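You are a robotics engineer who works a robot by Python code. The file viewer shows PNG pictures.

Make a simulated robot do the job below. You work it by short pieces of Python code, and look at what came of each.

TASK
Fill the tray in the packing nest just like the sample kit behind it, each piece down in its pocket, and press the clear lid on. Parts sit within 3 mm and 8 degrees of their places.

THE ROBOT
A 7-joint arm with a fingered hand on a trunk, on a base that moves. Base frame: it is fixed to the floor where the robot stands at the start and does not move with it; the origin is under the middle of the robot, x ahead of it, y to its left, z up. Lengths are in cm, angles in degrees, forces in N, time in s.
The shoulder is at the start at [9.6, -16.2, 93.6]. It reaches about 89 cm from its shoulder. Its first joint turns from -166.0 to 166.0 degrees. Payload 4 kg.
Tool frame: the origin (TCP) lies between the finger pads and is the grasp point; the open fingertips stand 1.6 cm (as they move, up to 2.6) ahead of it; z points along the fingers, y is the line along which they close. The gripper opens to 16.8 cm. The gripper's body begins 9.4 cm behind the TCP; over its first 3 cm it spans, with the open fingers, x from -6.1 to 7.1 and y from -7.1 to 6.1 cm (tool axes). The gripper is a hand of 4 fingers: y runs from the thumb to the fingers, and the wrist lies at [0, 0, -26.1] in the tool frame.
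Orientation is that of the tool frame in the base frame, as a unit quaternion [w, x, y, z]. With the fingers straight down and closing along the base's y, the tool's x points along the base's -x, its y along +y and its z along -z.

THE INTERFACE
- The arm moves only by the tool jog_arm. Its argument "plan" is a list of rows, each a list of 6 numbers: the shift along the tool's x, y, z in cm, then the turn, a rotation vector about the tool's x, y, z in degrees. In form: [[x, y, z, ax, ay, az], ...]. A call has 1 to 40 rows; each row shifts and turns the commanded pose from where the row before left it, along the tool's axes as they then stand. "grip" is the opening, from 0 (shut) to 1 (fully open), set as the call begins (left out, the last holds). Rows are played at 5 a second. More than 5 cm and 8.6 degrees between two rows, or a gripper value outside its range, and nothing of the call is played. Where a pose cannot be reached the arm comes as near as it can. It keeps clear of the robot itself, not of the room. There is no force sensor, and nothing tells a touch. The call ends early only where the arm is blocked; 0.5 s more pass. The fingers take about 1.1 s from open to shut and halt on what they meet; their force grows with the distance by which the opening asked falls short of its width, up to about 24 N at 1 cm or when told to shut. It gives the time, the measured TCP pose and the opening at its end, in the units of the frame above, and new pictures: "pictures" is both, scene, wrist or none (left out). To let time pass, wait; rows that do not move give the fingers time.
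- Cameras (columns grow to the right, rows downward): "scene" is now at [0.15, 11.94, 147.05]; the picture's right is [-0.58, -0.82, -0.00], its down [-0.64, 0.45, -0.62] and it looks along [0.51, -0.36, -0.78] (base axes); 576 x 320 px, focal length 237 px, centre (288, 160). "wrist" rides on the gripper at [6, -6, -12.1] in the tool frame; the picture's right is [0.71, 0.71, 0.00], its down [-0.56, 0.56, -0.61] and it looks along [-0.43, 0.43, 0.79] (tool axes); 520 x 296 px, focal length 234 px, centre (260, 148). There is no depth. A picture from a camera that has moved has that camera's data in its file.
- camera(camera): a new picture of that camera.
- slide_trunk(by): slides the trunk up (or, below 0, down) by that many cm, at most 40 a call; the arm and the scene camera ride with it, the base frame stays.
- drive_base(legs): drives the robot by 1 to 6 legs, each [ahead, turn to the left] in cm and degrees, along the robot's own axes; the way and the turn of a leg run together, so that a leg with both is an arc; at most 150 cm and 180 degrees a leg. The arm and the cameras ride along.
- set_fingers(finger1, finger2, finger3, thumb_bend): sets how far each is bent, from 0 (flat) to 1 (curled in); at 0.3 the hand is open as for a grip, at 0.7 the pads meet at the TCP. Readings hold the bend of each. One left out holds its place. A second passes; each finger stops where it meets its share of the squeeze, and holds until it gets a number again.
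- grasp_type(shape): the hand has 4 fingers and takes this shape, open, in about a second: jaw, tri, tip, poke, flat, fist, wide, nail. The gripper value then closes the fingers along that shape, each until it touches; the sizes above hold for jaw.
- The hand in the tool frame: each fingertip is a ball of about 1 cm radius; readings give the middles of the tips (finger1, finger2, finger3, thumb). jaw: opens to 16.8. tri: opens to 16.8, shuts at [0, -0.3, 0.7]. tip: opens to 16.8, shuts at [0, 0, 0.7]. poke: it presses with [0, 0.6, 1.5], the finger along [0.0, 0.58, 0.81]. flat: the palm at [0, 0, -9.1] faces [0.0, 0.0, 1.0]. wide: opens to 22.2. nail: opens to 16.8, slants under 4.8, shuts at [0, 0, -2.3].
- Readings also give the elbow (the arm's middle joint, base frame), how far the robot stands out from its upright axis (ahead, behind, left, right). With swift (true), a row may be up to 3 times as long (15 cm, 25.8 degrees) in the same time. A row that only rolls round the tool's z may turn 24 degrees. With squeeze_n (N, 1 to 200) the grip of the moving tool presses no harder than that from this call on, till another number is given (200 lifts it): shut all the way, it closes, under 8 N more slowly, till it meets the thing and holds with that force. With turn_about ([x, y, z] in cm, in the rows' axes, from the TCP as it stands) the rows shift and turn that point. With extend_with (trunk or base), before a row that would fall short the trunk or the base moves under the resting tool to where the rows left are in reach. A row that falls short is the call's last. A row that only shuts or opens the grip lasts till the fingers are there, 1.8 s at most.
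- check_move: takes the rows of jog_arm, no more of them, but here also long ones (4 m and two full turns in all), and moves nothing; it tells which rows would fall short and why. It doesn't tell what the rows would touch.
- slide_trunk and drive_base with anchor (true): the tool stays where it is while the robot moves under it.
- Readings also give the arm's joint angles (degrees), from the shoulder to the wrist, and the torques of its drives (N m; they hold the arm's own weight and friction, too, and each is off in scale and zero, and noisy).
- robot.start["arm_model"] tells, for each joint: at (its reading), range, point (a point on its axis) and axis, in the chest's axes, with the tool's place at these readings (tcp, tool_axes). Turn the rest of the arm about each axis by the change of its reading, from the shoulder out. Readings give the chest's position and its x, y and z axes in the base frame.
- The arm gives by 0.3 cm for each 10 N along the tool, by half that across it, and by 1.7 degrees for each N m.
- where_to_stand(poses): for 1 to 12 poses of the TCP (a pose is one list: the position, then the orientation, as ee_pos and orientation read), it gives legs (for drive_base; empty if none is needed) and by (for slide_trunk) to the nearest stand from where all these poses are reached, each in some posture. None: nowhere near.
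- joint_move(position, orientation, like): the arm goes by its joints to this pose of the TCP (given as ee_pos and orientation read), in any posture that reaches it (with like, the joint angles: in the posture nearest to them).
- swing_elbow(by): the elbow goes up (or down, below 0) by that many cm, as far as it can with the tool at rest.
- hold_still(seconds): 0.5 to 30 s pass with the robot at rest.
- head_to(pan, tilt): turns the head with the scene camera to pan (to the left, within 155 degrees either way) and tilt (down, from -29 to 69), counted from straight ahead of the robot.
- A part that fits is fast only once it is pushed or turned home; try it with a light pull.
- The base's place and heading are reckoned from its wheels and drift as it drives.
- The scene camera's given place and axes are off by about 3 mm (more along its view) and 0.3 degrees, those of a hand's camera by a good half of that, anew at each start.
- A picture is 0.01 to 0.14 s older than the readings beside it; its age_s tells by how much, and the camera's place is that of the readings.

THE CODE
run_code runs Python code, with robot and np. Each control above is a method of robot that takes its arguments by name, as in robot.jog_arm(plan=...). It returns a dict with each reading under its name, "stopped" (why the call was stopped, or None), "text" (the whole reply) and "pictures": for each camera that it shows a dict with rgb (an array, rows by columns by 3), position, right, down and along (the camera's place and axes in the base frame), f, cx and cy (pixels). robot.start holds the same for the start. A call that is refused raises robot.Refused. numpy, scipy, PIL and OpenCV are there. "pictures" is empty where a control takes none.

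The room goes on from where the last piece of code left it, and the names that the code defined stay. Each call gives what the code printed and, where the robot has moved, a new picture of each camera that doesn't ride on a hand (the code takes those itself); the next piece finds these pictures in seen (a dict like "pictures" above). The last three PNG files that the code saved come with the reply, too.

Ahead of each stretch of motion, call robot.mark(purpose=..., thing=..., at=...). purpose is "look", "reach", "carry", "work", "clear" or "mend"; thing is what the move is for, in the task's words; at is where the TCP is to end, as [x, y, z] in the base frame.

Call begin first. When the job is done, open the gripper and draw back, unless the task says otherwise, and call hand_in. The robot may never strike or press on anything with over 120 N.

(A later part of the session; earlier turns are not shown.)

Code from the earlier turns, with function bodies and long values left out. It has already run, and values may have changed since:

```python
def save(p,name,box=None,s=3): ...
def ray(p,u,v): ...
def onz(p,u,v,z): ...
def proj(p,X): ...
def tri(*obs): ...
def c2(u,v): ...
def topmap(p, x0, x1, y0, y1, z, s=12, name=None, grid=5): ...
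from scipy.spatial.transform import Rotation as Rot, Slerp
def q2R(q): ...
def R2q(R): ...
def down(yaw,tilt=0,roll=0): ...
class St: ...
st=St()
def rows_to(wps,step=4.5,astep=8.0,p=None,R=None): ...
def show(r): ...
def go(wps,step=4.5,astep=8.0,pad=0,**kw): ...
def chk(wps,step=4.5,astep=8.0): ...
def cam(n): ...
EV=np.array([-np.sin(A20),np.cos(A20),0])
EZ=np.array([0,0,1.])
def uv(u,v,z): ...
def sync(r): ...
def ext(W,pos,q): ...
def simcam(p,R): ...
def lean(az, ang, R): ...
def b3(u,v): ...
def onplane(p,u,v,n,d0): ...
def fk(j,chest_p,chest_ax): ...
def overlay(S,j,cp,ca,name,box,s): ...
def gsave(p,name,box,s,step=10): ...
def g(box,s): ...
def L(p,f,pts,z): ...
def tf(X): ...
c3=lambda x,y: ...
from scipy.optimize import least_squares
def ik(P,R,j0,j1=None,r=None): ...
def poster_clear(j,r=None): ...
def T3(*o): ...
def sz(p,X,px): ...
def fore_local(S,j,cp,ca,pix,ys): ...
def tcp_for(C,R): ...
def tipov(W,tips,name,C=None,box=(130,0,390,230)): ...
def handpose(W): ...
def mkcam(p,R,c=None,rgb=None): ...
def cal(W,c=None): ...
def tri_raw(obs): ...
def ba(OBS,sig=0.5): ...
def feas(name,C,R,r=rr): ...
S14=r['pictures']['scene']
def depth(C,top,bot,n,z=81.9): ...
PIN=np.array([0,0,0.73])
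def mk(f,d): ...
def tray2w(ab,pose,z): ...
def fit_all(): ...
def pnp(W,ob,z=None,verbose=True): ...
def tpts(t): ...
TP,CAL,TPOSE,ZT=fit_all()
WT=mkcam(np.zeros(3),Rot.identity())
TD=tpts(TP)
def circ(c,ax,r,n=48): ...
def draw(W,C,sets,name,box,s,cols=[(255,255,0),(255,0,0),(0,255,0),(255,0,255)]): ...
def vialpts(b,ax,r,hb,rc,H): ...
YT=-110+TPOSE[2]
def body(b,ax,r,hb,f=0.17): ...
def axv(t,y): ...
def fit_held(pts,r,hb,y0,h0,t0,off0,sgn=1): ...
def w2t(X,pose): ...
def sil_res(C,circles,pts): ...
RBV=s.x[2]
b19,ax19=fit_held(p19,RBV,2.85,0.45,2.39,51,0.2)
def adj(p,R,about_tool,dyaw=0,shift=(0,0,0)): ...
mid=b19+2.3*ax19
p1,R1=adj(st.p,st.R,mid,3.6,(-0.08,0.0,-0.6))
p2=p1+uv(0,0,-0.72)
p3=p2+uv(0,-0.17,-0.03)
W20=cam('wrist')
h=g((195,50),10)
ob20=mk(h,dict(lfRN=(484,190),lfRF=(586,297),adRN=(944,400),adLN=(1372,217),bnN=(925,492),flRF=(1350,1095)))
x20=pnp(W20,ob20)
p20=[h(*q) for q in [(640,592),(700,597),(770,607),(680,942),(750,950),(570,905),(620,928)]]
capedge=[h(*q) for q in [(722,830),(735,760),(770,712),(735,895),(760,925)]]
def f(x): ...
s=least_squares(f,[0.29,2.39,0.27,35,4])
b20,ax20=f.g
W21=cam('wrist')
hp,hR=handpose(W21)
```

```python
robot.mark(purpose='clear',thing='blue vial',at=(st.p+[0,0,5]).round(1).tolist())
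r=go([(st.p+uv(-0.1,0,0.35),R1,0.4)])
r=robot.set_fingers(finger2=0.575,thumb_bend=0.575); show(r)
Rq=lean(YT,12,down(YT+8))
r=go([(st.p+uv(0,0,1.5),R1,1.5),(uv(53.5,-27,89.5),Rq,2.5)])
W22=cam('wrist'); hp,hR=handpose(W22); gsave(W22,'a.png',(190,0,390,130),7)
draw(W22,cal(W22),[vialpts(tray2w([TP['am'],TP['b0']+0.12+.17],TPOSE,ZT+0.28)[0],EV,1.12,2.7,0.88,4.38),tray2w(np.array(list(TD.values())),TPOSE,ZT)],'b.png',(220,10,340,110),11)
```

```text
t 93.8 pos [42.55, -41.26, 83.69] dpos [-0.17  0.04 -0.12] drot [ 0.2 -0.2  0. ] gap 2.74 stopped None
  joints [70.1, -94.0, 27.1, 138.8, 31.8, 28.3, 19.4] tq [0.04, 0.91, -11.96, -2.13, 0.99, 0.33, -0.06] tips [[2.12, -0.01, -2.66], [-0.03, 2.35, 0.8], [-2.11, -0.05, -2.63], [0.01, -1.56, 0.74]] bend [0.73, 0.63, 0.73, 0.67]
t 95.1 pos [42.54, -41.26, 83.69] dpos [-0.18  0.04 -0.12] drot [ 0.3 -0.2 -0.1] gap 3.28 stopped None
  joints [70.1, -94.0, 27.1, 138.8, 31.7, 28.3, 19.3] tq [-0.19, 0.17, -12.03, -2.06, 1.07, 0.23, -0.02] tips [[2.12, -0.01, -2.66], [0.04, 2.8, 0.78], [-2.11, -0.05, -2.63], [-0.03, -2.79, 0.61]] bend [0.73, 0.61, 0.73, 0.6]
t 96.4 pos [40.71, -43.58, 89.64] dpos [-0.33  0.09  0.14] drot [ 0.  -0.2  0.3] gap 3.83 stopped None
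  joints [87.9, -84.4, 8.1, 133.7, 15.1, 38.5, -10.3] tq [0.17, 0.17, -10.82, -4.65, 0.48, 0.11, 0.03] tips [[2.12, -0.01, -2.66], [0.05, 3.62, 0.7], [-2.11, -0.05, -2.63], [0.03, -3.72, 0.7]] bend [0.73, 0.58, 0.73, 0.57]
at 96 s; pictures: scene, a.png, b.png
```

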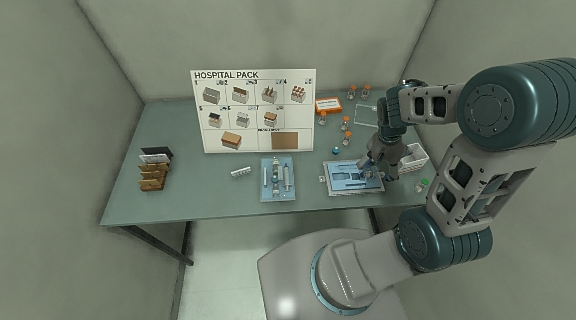

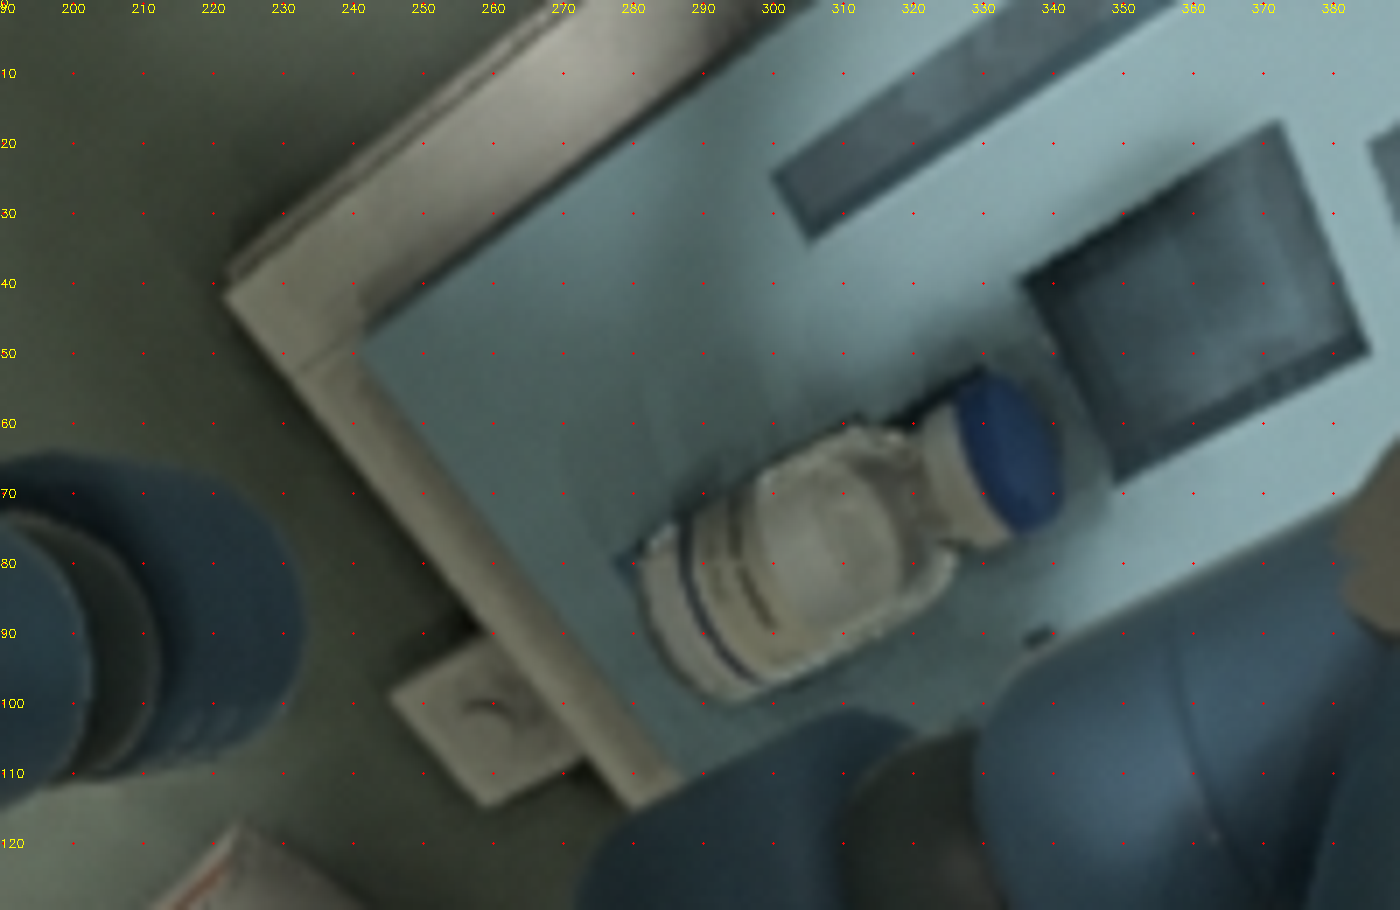

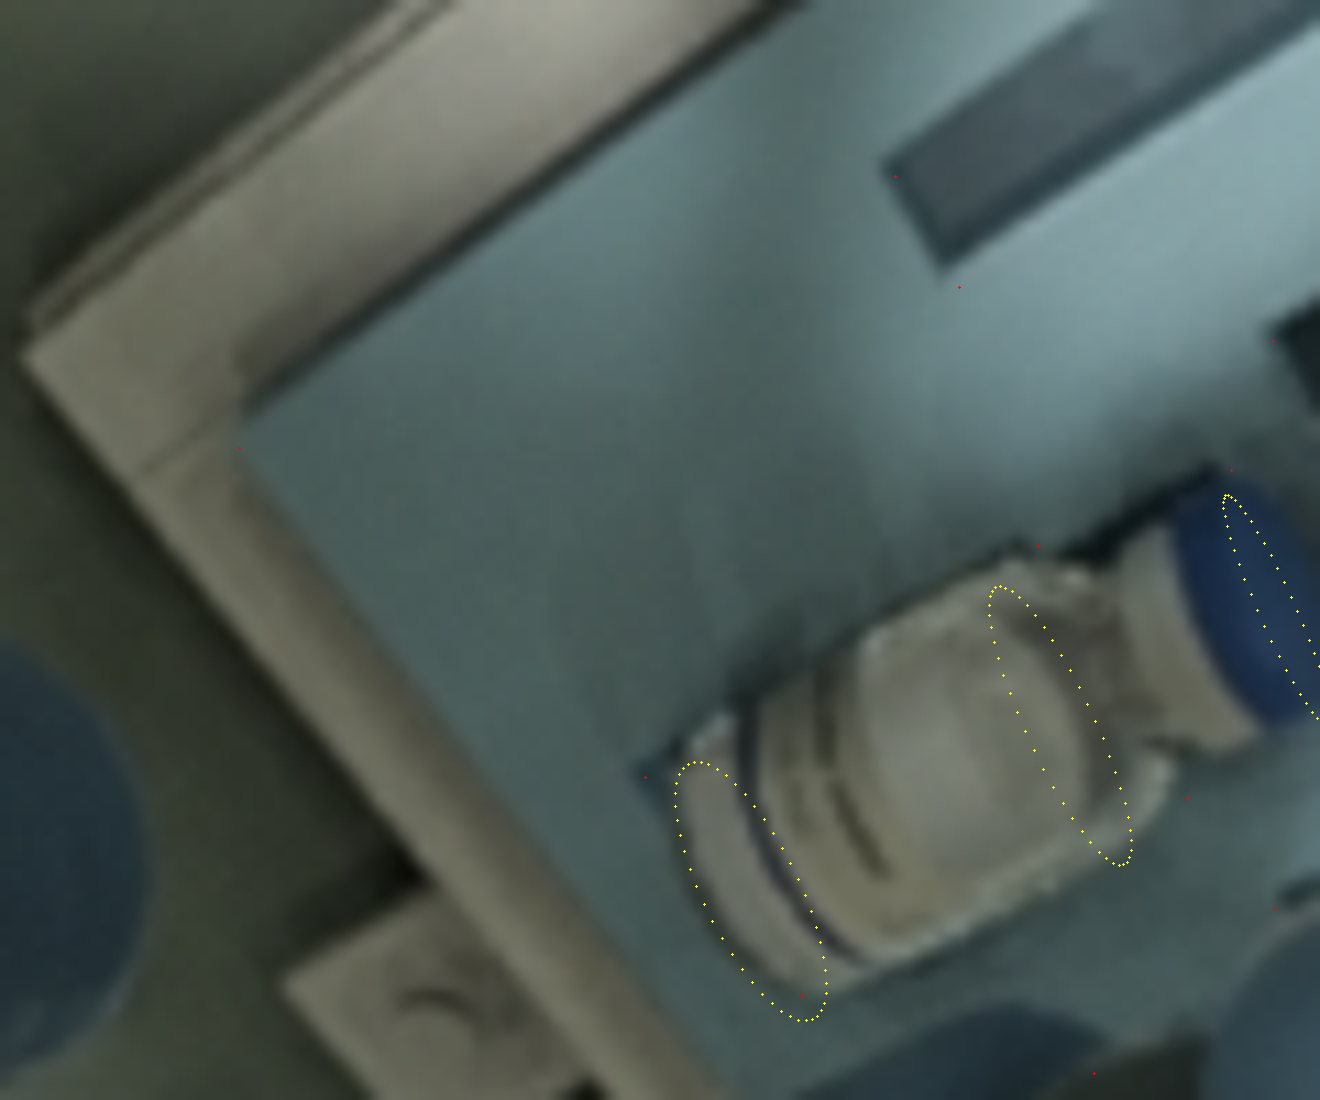

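```python
h=g((190,0),7)
ob22=mk(h,dict(lfRN=(769,176),lfRF=(809,245),adRN=(1016,281),adLN=(1281,119),adLF=(1373,354),adRF=(1116,488),gnN=(1366,143),trRN=(360,346),bbN=(613,560),bnN=(985,365),bsN=(860,413)))
x22=pnp(W22,ob22)
gsave(W22,'a.png',(270,42,350,108),17,5)
save(cam('scene'),'b.png',(320,145,400,205),15)
```

```text
pose [ 55.31 -19.74   0.42  -0.09] {}
at 96 s; pictures: a.png, b.png
```

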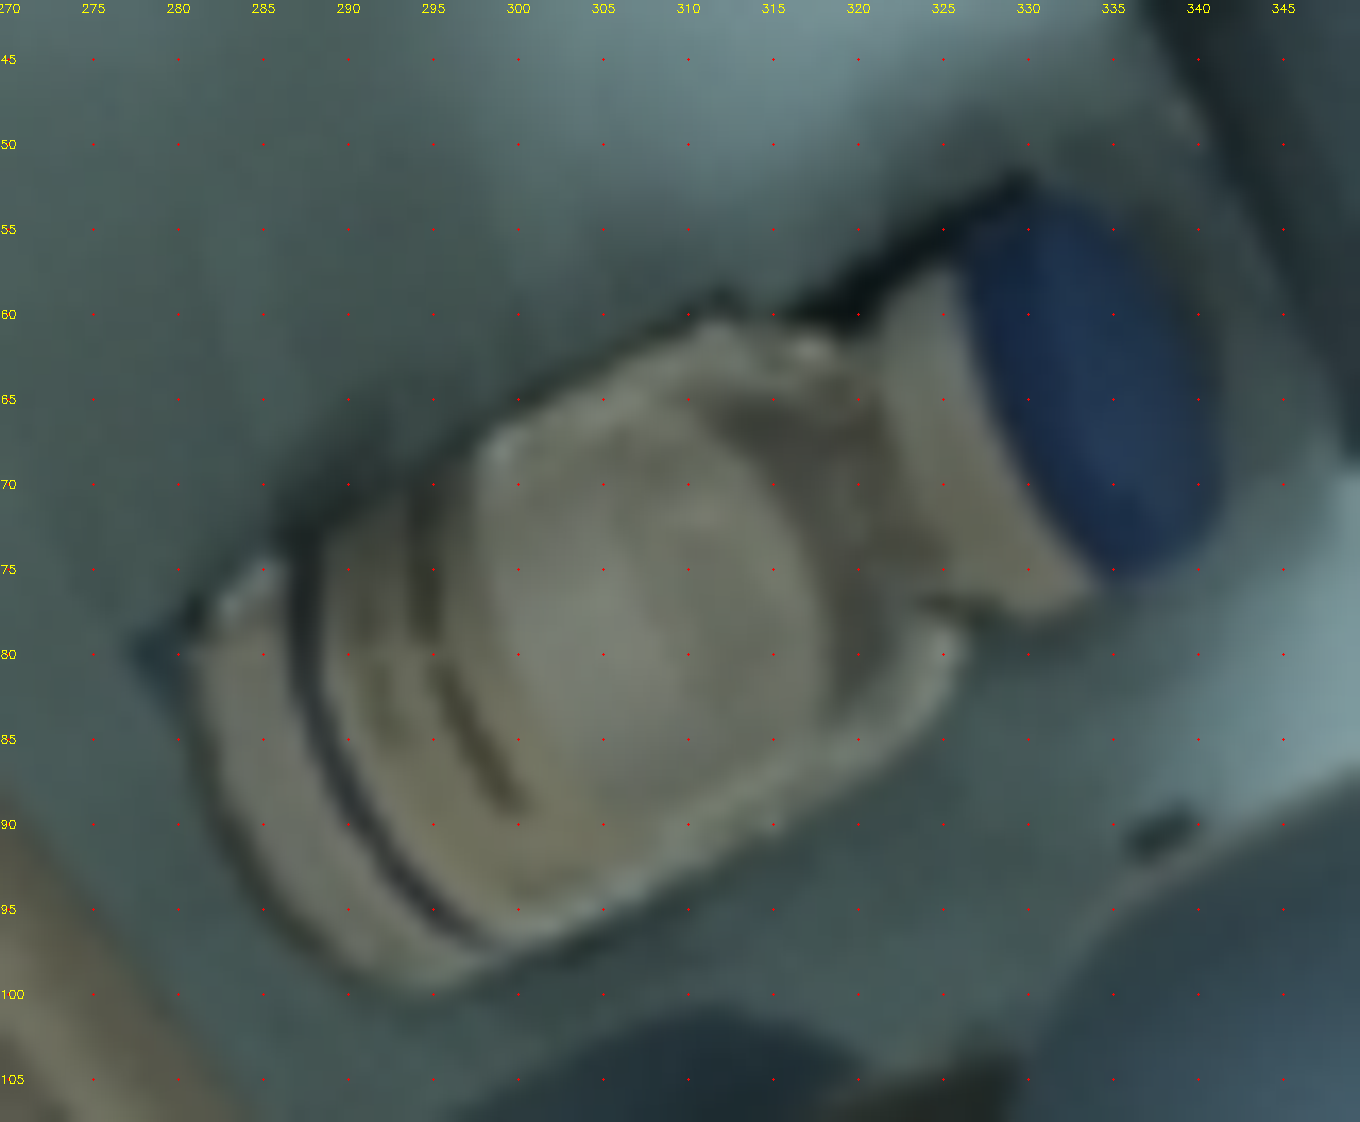

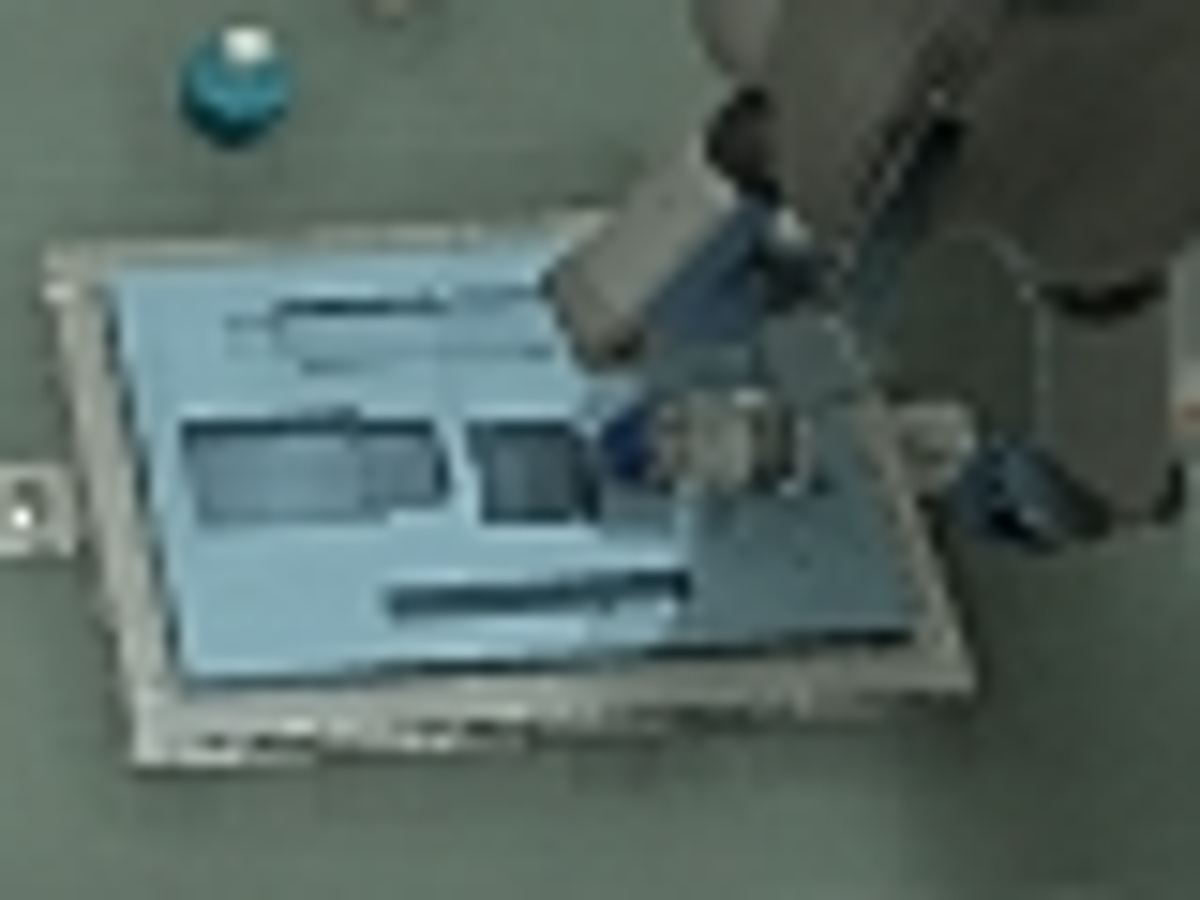

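```python
h=g((270,42),17)
pb=[h(*q) for q in [(186,660),(205,820),(260,910),(340,975),(420,997),(560,925),(700,862),(840,790),(260,562),(490,430),(620,360)]]
pc=[h(*q) for q in [(1040,187),(1110,215),(1180,310),(1222,420),(1224,510),(1150,580),(1075,552),(1015,455),(975,345),(962,250)]]
def fit_lying(W,x,pb,pc,r,hb,rc,H,capt,x0,sg=1):
    C=cal(W)
    def geo(y):
        p0=tray2w(y[:2],x,ZT+x[3]+y[2])[0]; d=tray2w([y[0]+np.sin(np.radians(y[3])),y[1]+sg*np.cos(np.radians(y[3]))],x,ZT+x[3]+y[2])[0]-p0
        ax=d*np.cos(np.radians(y[4]))+EZ*np.sin(np.radians(y[4])); return p0,ax
    def f(y):
        p0,ax=geo(y); return np.r_[sil_res(C,body(p0,ax,r,hb),pb)/.4,sil_res(C,[(p0+y[5]*ax,ax,rc),(p0+(y[5]-capt)*ax,ax,rc)],pc)/.4,(y[:5]-x0)/[.1,.5,.2,2,20],(y[5]-H)/.2]
    s=least_squares(f,[*x0,H]); print('a,b,z,yaw,tilt,H',s.x.round(2),(s.fun[:-6]*.4).round(1),np.sqrt(np.diag(np.linalg.inv(s.jac.T@s.jac))).round(2)); p0,ax=geo(s.x); print(w2t([p0,p0+s.x[5]*ax],x)); return p0,ax,s.x[5]
p0,ax,H=fit_lying(W22,x22,pb,pc,1.15,2.85,0.9,4.55,0.25,np.array([-0.6,-7.2,0.3,0,5]))
draw(W22,cal(W22),[np.vstack([vialpts(p0+.17*ax,ax,1.15,2.7,0.9,H-.17),circ(p0+(H-.25)*ax,ax,.9)]),tray2w(np.array(list(TD.values())),x22,ZT+x22[3])],'a.png',(270,42,350,108),15)
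```

```text
a,b,z,yaw,tilt,H [-0.62 -7.02  0.17 -3.85 10.85  4.62] [ 0.2  0.1 -0.1 -0.1  0.3 -0.1  0.1 -0.3  0.1  0.  -0.3 -0.4 -0.1  0.3
  0.3 -0.2 -0.4  0.1 -0.  -0.   0.3] [0.05 0.05 0.11 0.46 0.74 0.04]
[[-0.62 -7.02  0.17]
 [-0.93 -2.5   1.04]]
at 96 s; pictures: a.png
```

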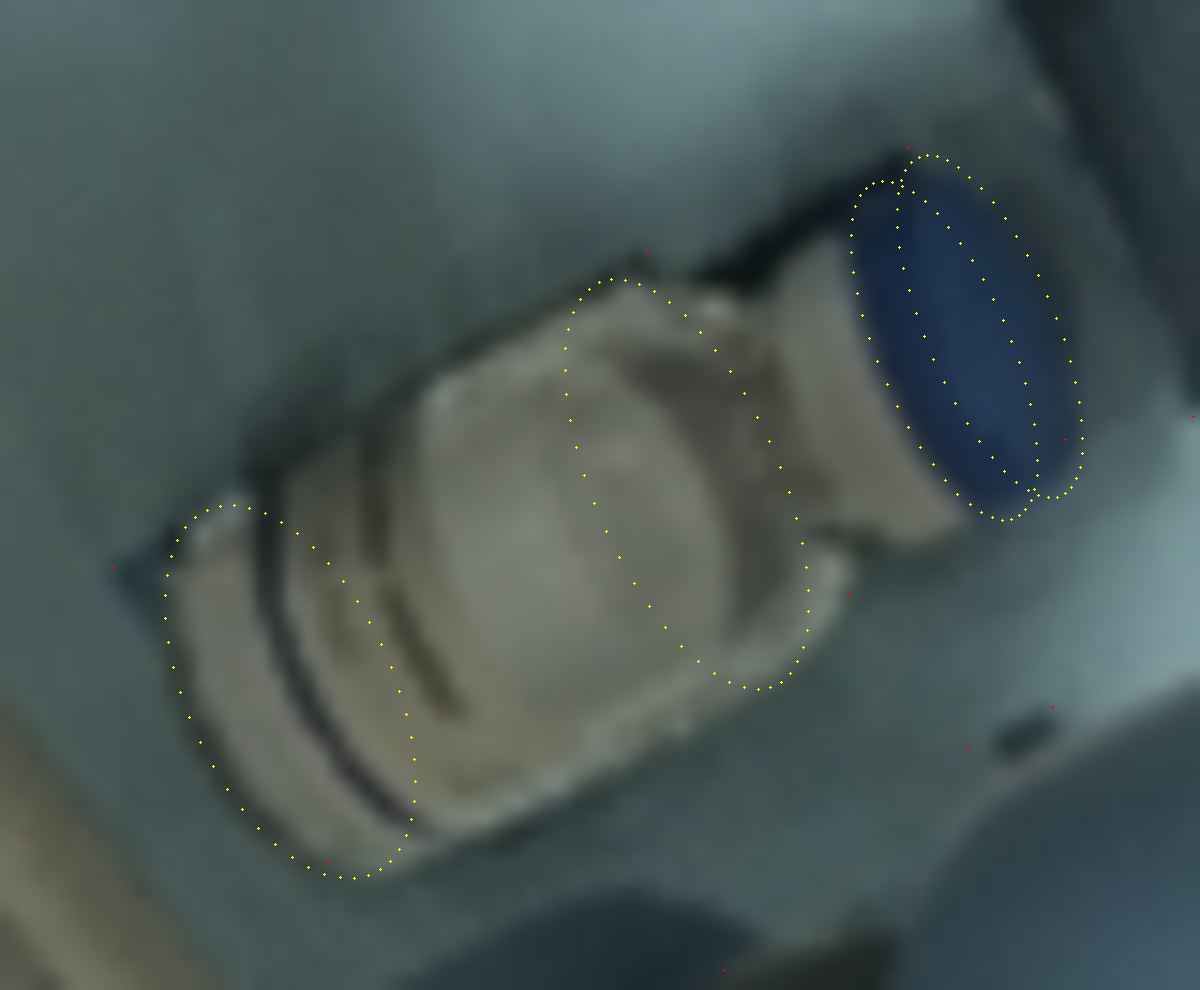

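```python
TC=np.array([55.5,-19.72,0.5])   # tray pose in commanded terms
R0=down(YT)
def tc(a_,b_,z): return tray2w([a_,b_],TC,ZT+z)[0]
robot.mark(purpose='mend',thing='blue vial',at=tc(2.85,-1.85,2.1).round(1).tolist())
r=go([(tc(2.85,-0.9,4.2),R0,3),(tc(2.85,-0.9,2.1),R0,1.1)])
W23=cam('wrist'); hp,hR=handpose(W23); print(w2t(hp+hR.apply([r['fingertips'][3]]),TPOSE))
draw(W23,cal(W23),[tray2w(np.array(list(TD.values())),TPOSE,ZT)],'a.png',(130,0,370,150),6)
```

```text
t 97.8 pos [47.62, -39.19, 84.03] dpos [-0.17  0.12  0.08] drot [-0.  -0.2 -0.1] gap 3.87 stopped None
  joints [83.0, -76.3, 22.5, 126.0, 0.0, 31.3, 4.2] tq [-0.41, -0.48, -13.98, -3.86, -0.09, -0.04, 0.04] tips [[2.12, -0.01, -2.66], [0.05, 3.65, 0.74], [-2.11, -0.05, -2.63], [0.03, -3.72, 0.7]] bend [0.73, 0.57, 0.73, 0.57]
[[-0.95 -1.03  1.54]]
at 98 s; pictures: scene, a.png
```

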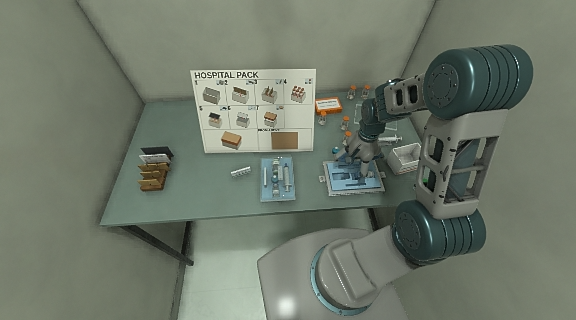

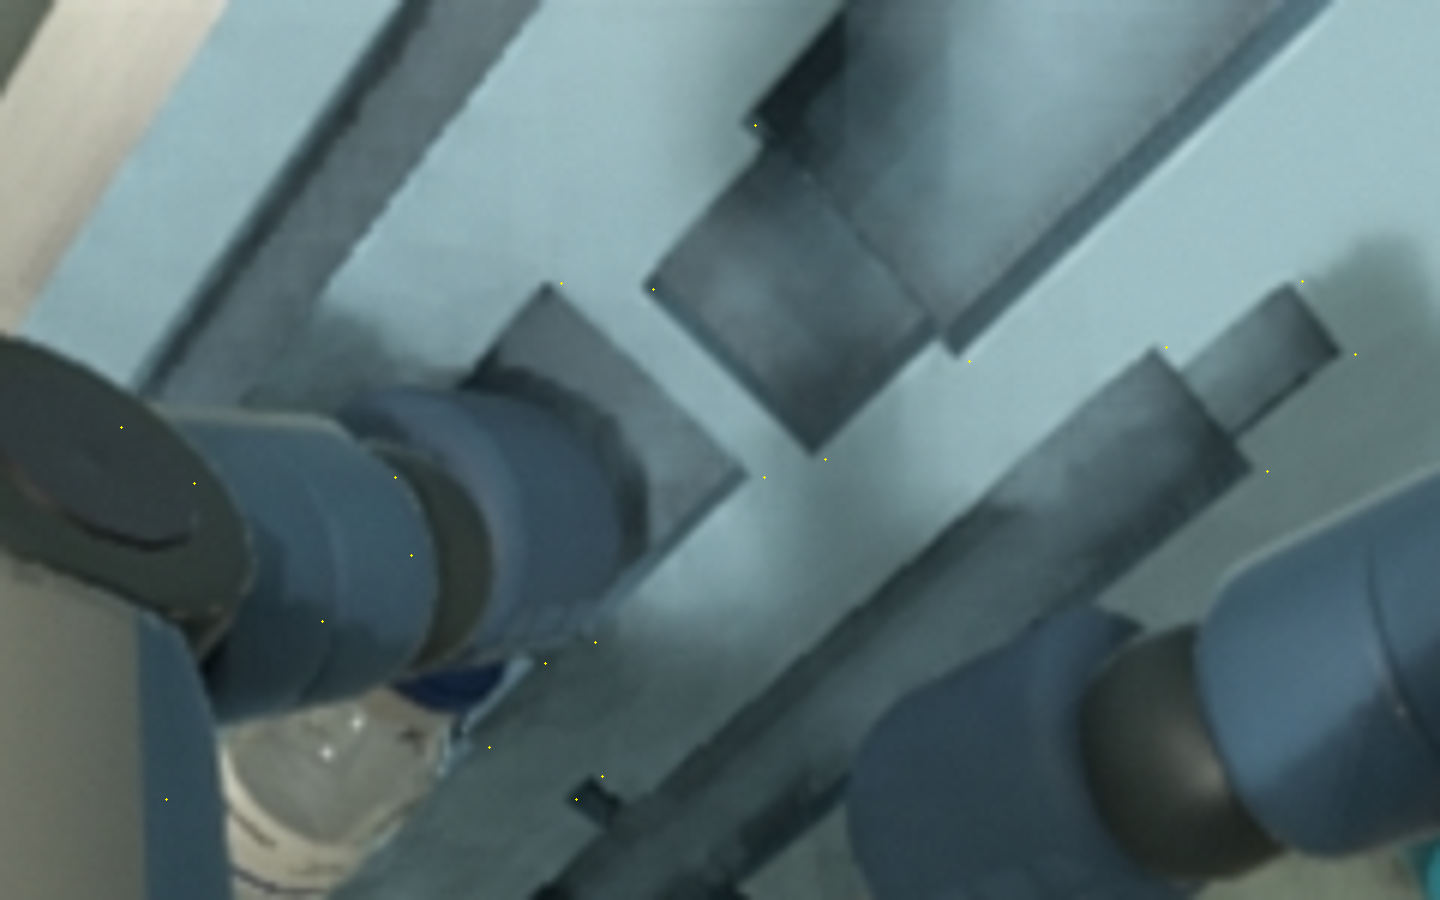

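```python
r=go([(tc(2.87,-1.35,1.9),R0,0.5),(tc(2.87,-1.75,1.9),R0,0.14)])
W=cam('wrist'); gsave(W,'b.png',(130,60,270,180),8)
r=go([(tc(2.8,-1.4,2.6),R0,0.8),(uv(53.5,-27,89.5),down(YT+8),3)])
W24=cam('wrist'); gsave(W24,'a.png',(190,0,420,150),6)
```

```text
t 99.1 pos [47.38, -39.93, 83.84] dpos [-0.15  0.19  0.09] drot [-0.  -0.2 -0. ] gap 3.87 stopped None
  joints [83.4, -75.3, 23.0, 125.6, 0.0, 31.2, 2.8] tq [-0.72, 0.86, -13.64, -4.34, -0.01, -0.02, -0.03] tips [[2.12, -0.01, -2.66], [0.05, 3.65, 0.74], [-2.11, -0.05, -2.63], [0.03, -3.72, 0.7]] bend [0.73, 0.57, 0.73, 0.57]
t 100.7 pos [40.76, -43.47, 89.44] dpos [-0.28  0.2  -0.06] drot [ 0.6  0.  -0.2] gap 3.87 stopped None
  joints [92.0, -73.7, 9.4, 130.3, -0.6, 40.4, -14.9] tq [-0.48, 0.84, -11.17, -5.07, 0.04, 0.1, 0.05] tips [[2.12, -0.01, -2.66], [0.05, 3.65, 0.74], [-2.11, -0.05, -2.63], [0.03, -3.72, 0.7]] bend [0.73, 0.57, 0.73, 0.57]
at 101 s; pictures: scene, b.png, a.png
```

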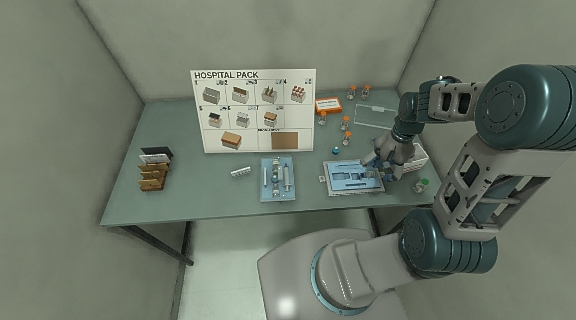

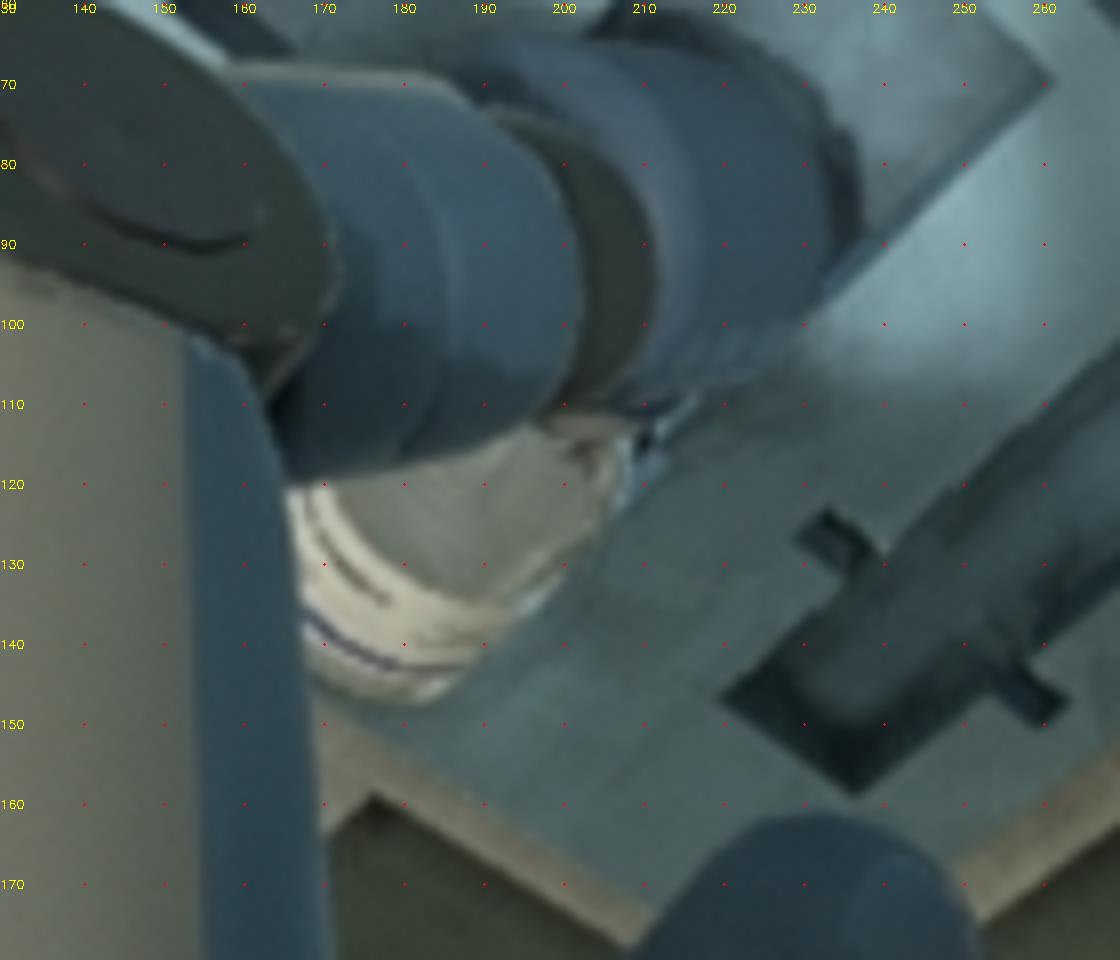

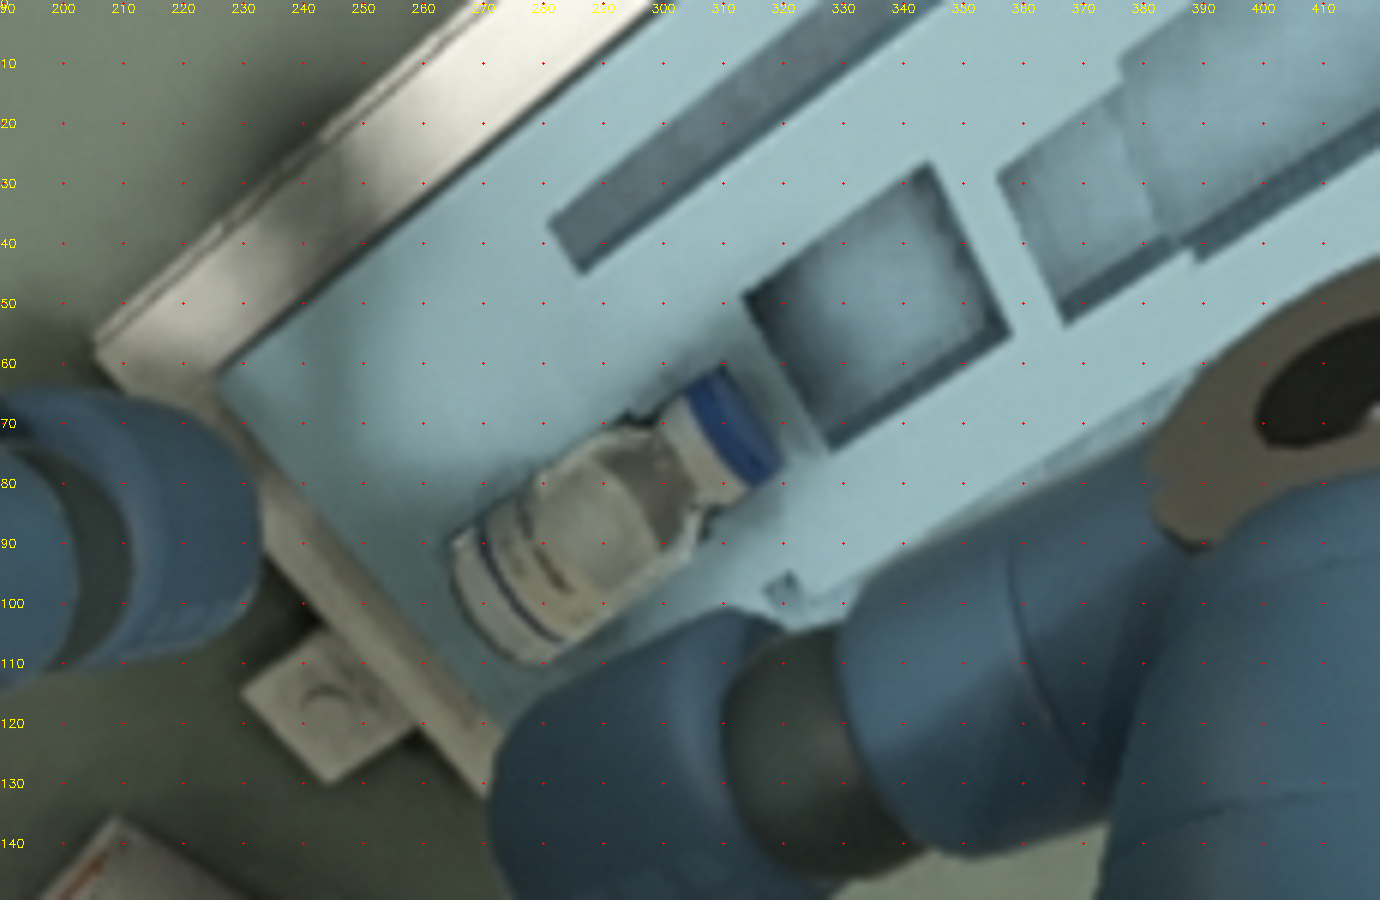

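```python
h=g((190,0),6)
ob24=mk(h,dict(lfRN=(545,225),lfRF=(583,277),adRN=(739,295),adLN=(931,157),adLF=(1015,335),adRF=(832,454),gnN=(994,177),gnF=(1065,329),gsF=(1198,266),trRN=(214,378),bnN=(724,363)))
x24=pnp(W24,ob24)
pb=[h(*q) for q in [(450,560),(460,605),(495,650),(535,665),(600,625),(670,575),(480,518),(560,460)]]
pc=[h(*q) for q in [(712,370),(735,392),(765,430),(782,465),(752,487),(720,455),(695,415),(688,385)]]
p0,ax,H=fit_lying(W24,x24,pb,pc,1.15,2.85,0.9,4.6,0.25,np.array([-0.6,-7.2,0.25,0,2]))
S24=seen['scene']; gsave(S14,'a.png',(395,165,445,205),20,5)
W=W24; save(W24,'b.png',None,3)
```

```text
pose [ 55.27 -19.73   0.42  -0.18] {'trRN': [-0.3, 1.0]}
a,b,z,yaw,tilt,H [-0.56 -7.23  0.23 -5.74  9.5   4.52] [-0.1  0.   0.1 -0.1  0.1 -0.3  0.1 -0.4 -0.2 -0.3  0.3  0.4 -0.3  0.1
  0.4  0.1] [0.06 0.04 0.13 0.58 0.89 0.04]
[[-0.56 -7.23  0.23]
 [-1.01 -2.79  0.97]]
at 101 s; pictures: a.png, b.png
```

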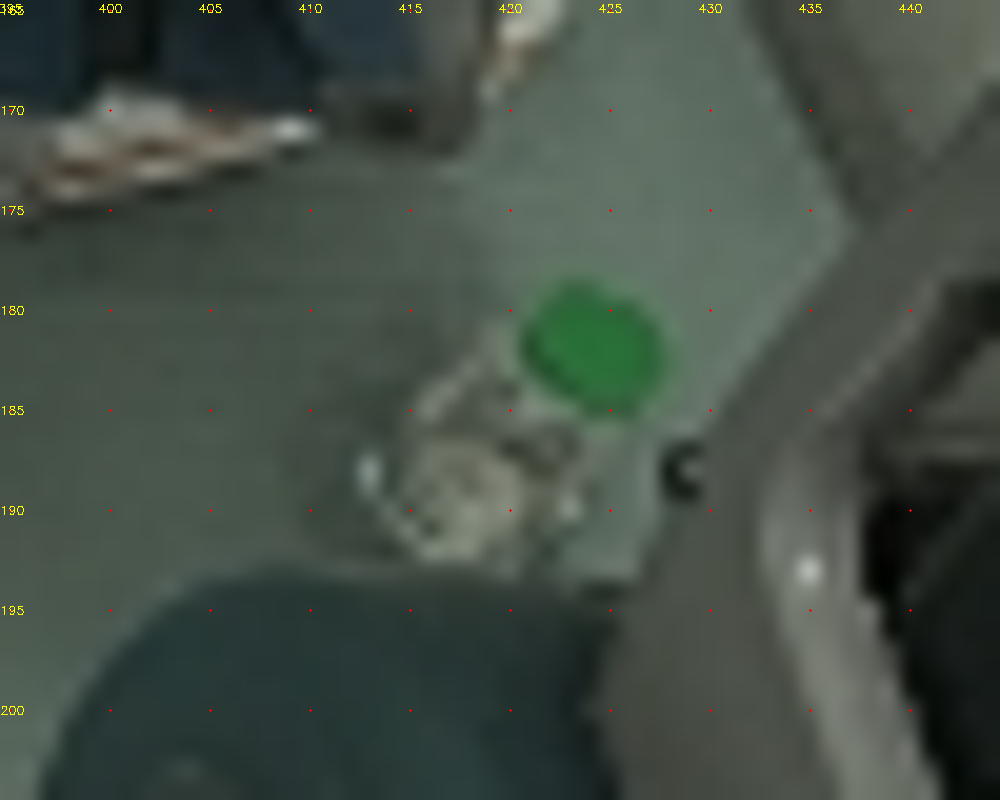

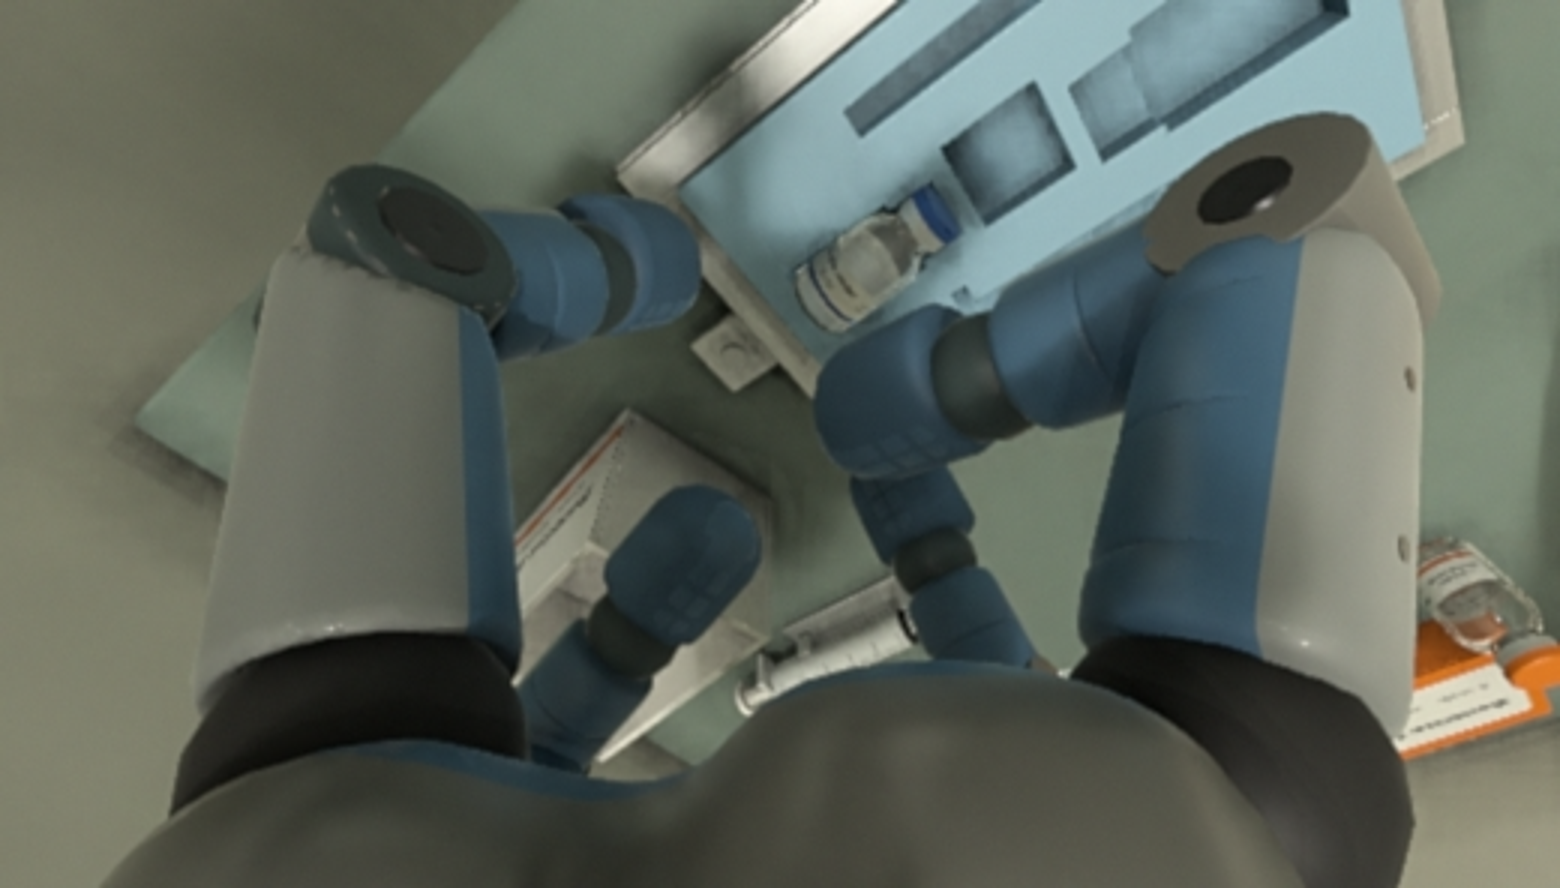

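```python
def vfull(p0,ax,H,r=1.13,hb=2.85,rc=0.9): return np.vstack([circ(p0+.17*ax,ax,r),circ(p0+hb*ax,ax,r),circ(p0+H*ax,ax,rc),circ(p0+(H-.25)*ax,ax,rc)])
pf=tray2w([-0.6,-7.3],x24,ZT+x24[3]+0.25)[0]; axf=tray2w([-0.6,-6.3],x24,ZT+x24[3]+0.25)[0]-pf
draw(W24,cal(W24),[vfull(pf,axf,4.55)],'a.png',(255,50,335,118),14)
draw(W24,cal(W24),[vfull(p0,ax,H)],'b.png',(255,50,335,118),14)
S=cam('scene'); gsave(S,'c.png',(345,160,390,195),26,5)
print(w2t(cal(W24)['position'],x24),w2t(cal(W22)['position'],x22))
```

```text
[[-8.99 -2.35 19.83]] [[-9.02  0.12 18.56]]
at 101 s; pictures: a.png, b.png, c.png
```

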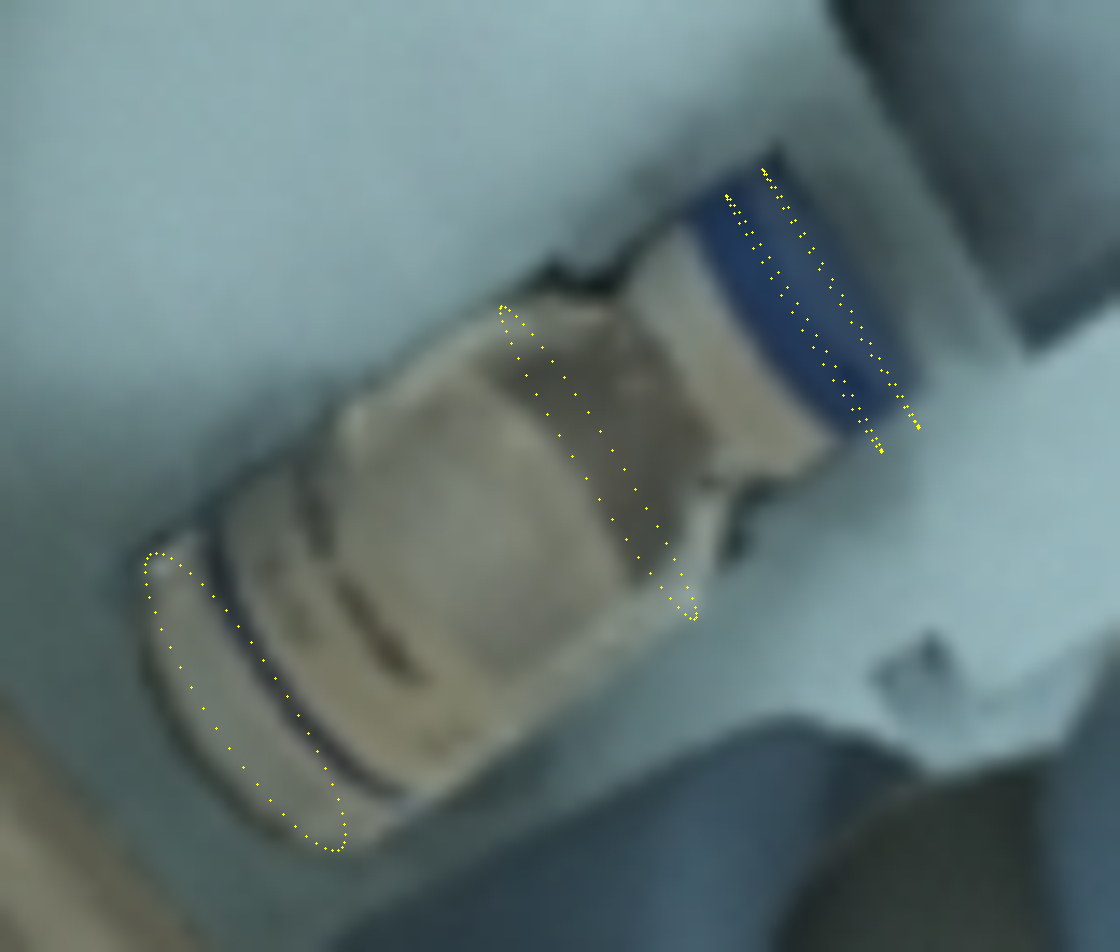

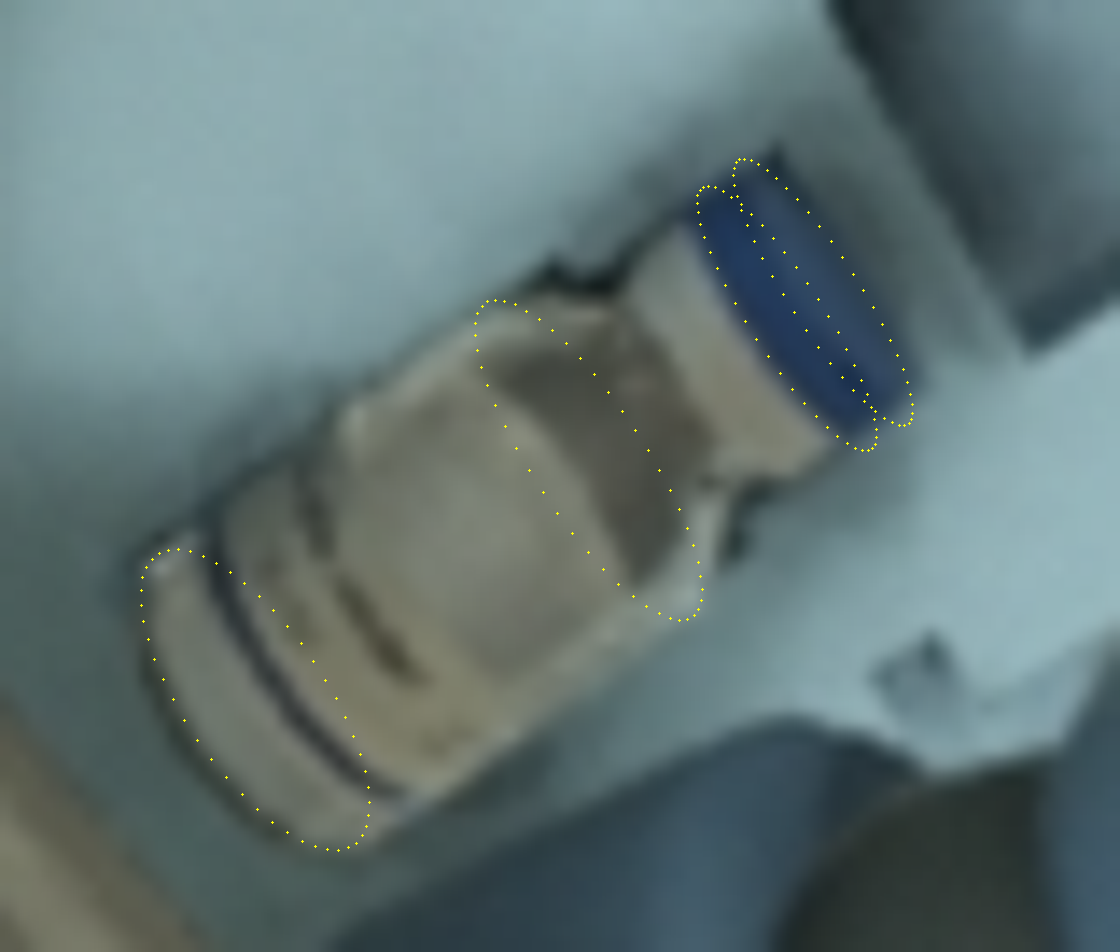

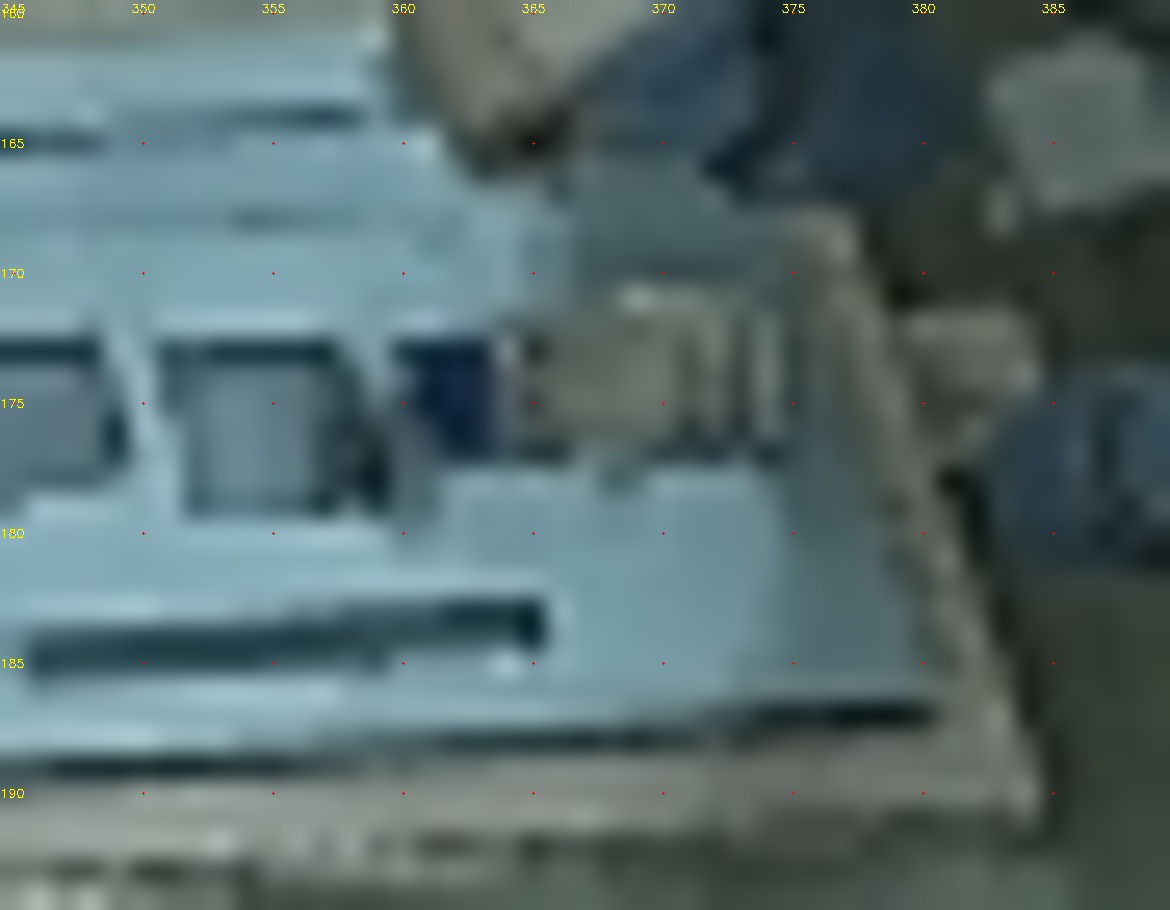

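```python
robot.mark(purpose='mend',thing='blue vial',at=tc(3.05,-2.02,1.9).round(1).tolist())
r=go([(tc(2.6,-1.2,3.6),R0,3),(tc(2.65,-1.3,1.95),R0,0.9),(tc(2.7,-1.65,1.9),R0,0.4),(tc(3.0,-2.04,1.88),R0,0.13)])
W25=cam('wrist'); gsave(W25,'b.png',(130,60,270,180),8)
r=go([(tc(2.6,-1.6,2.6),R0,0.9),(tc(0.5,-3.5,6.5),R0,2.5)])
W26=cam('wrist'); gsave(W26,'a.png',(190,0,350,130),9)
```

```text
t 103.0 pos [47.6, -40.44, 83.68] dpos [ 0.04 -0.   -0.05] drot [ 0.4 -0.3  0.1] gap 3.87 stopped None
  joints [83.4, -74.5, 23.4, 125.2, -0.4, 31.3, 1.9] tq [-0.69, 0.49, -13.64, -4.25, 0.01, 0.07, -0.01] tips [[2.12, -0.01, -2.66], [0.05, 3.65, 0.74], [-2.11, -0.05, -2.63], [0.03, -3.72, 0.7]] bend [0.73, 0.57, 0.73, 0.57]
t 104.6 pos [44.68, -41.19, 88.35] dpos [-0.03 -0.21 -0.  ] drot [ 0.3 -0.5  0.1] gap 3.87 stopped None
  joints [86.4, -74.9, 12.7, 128.4, -0.5, 38.7, -0.7] tq [-0.4, 0.87, -12.01, -5.09, 0.03, 0.1, 0.05] tips [[2.12, -0.01, -2.66], [0.05, 3.65, 0.74], [-2.11, -0.05, -2.63], [0.03, -3.72, 0.7]] bend [0.73, 0.57, 0.73, 0.57]
at 105 s; pictures: scene, b.png, a.png
```

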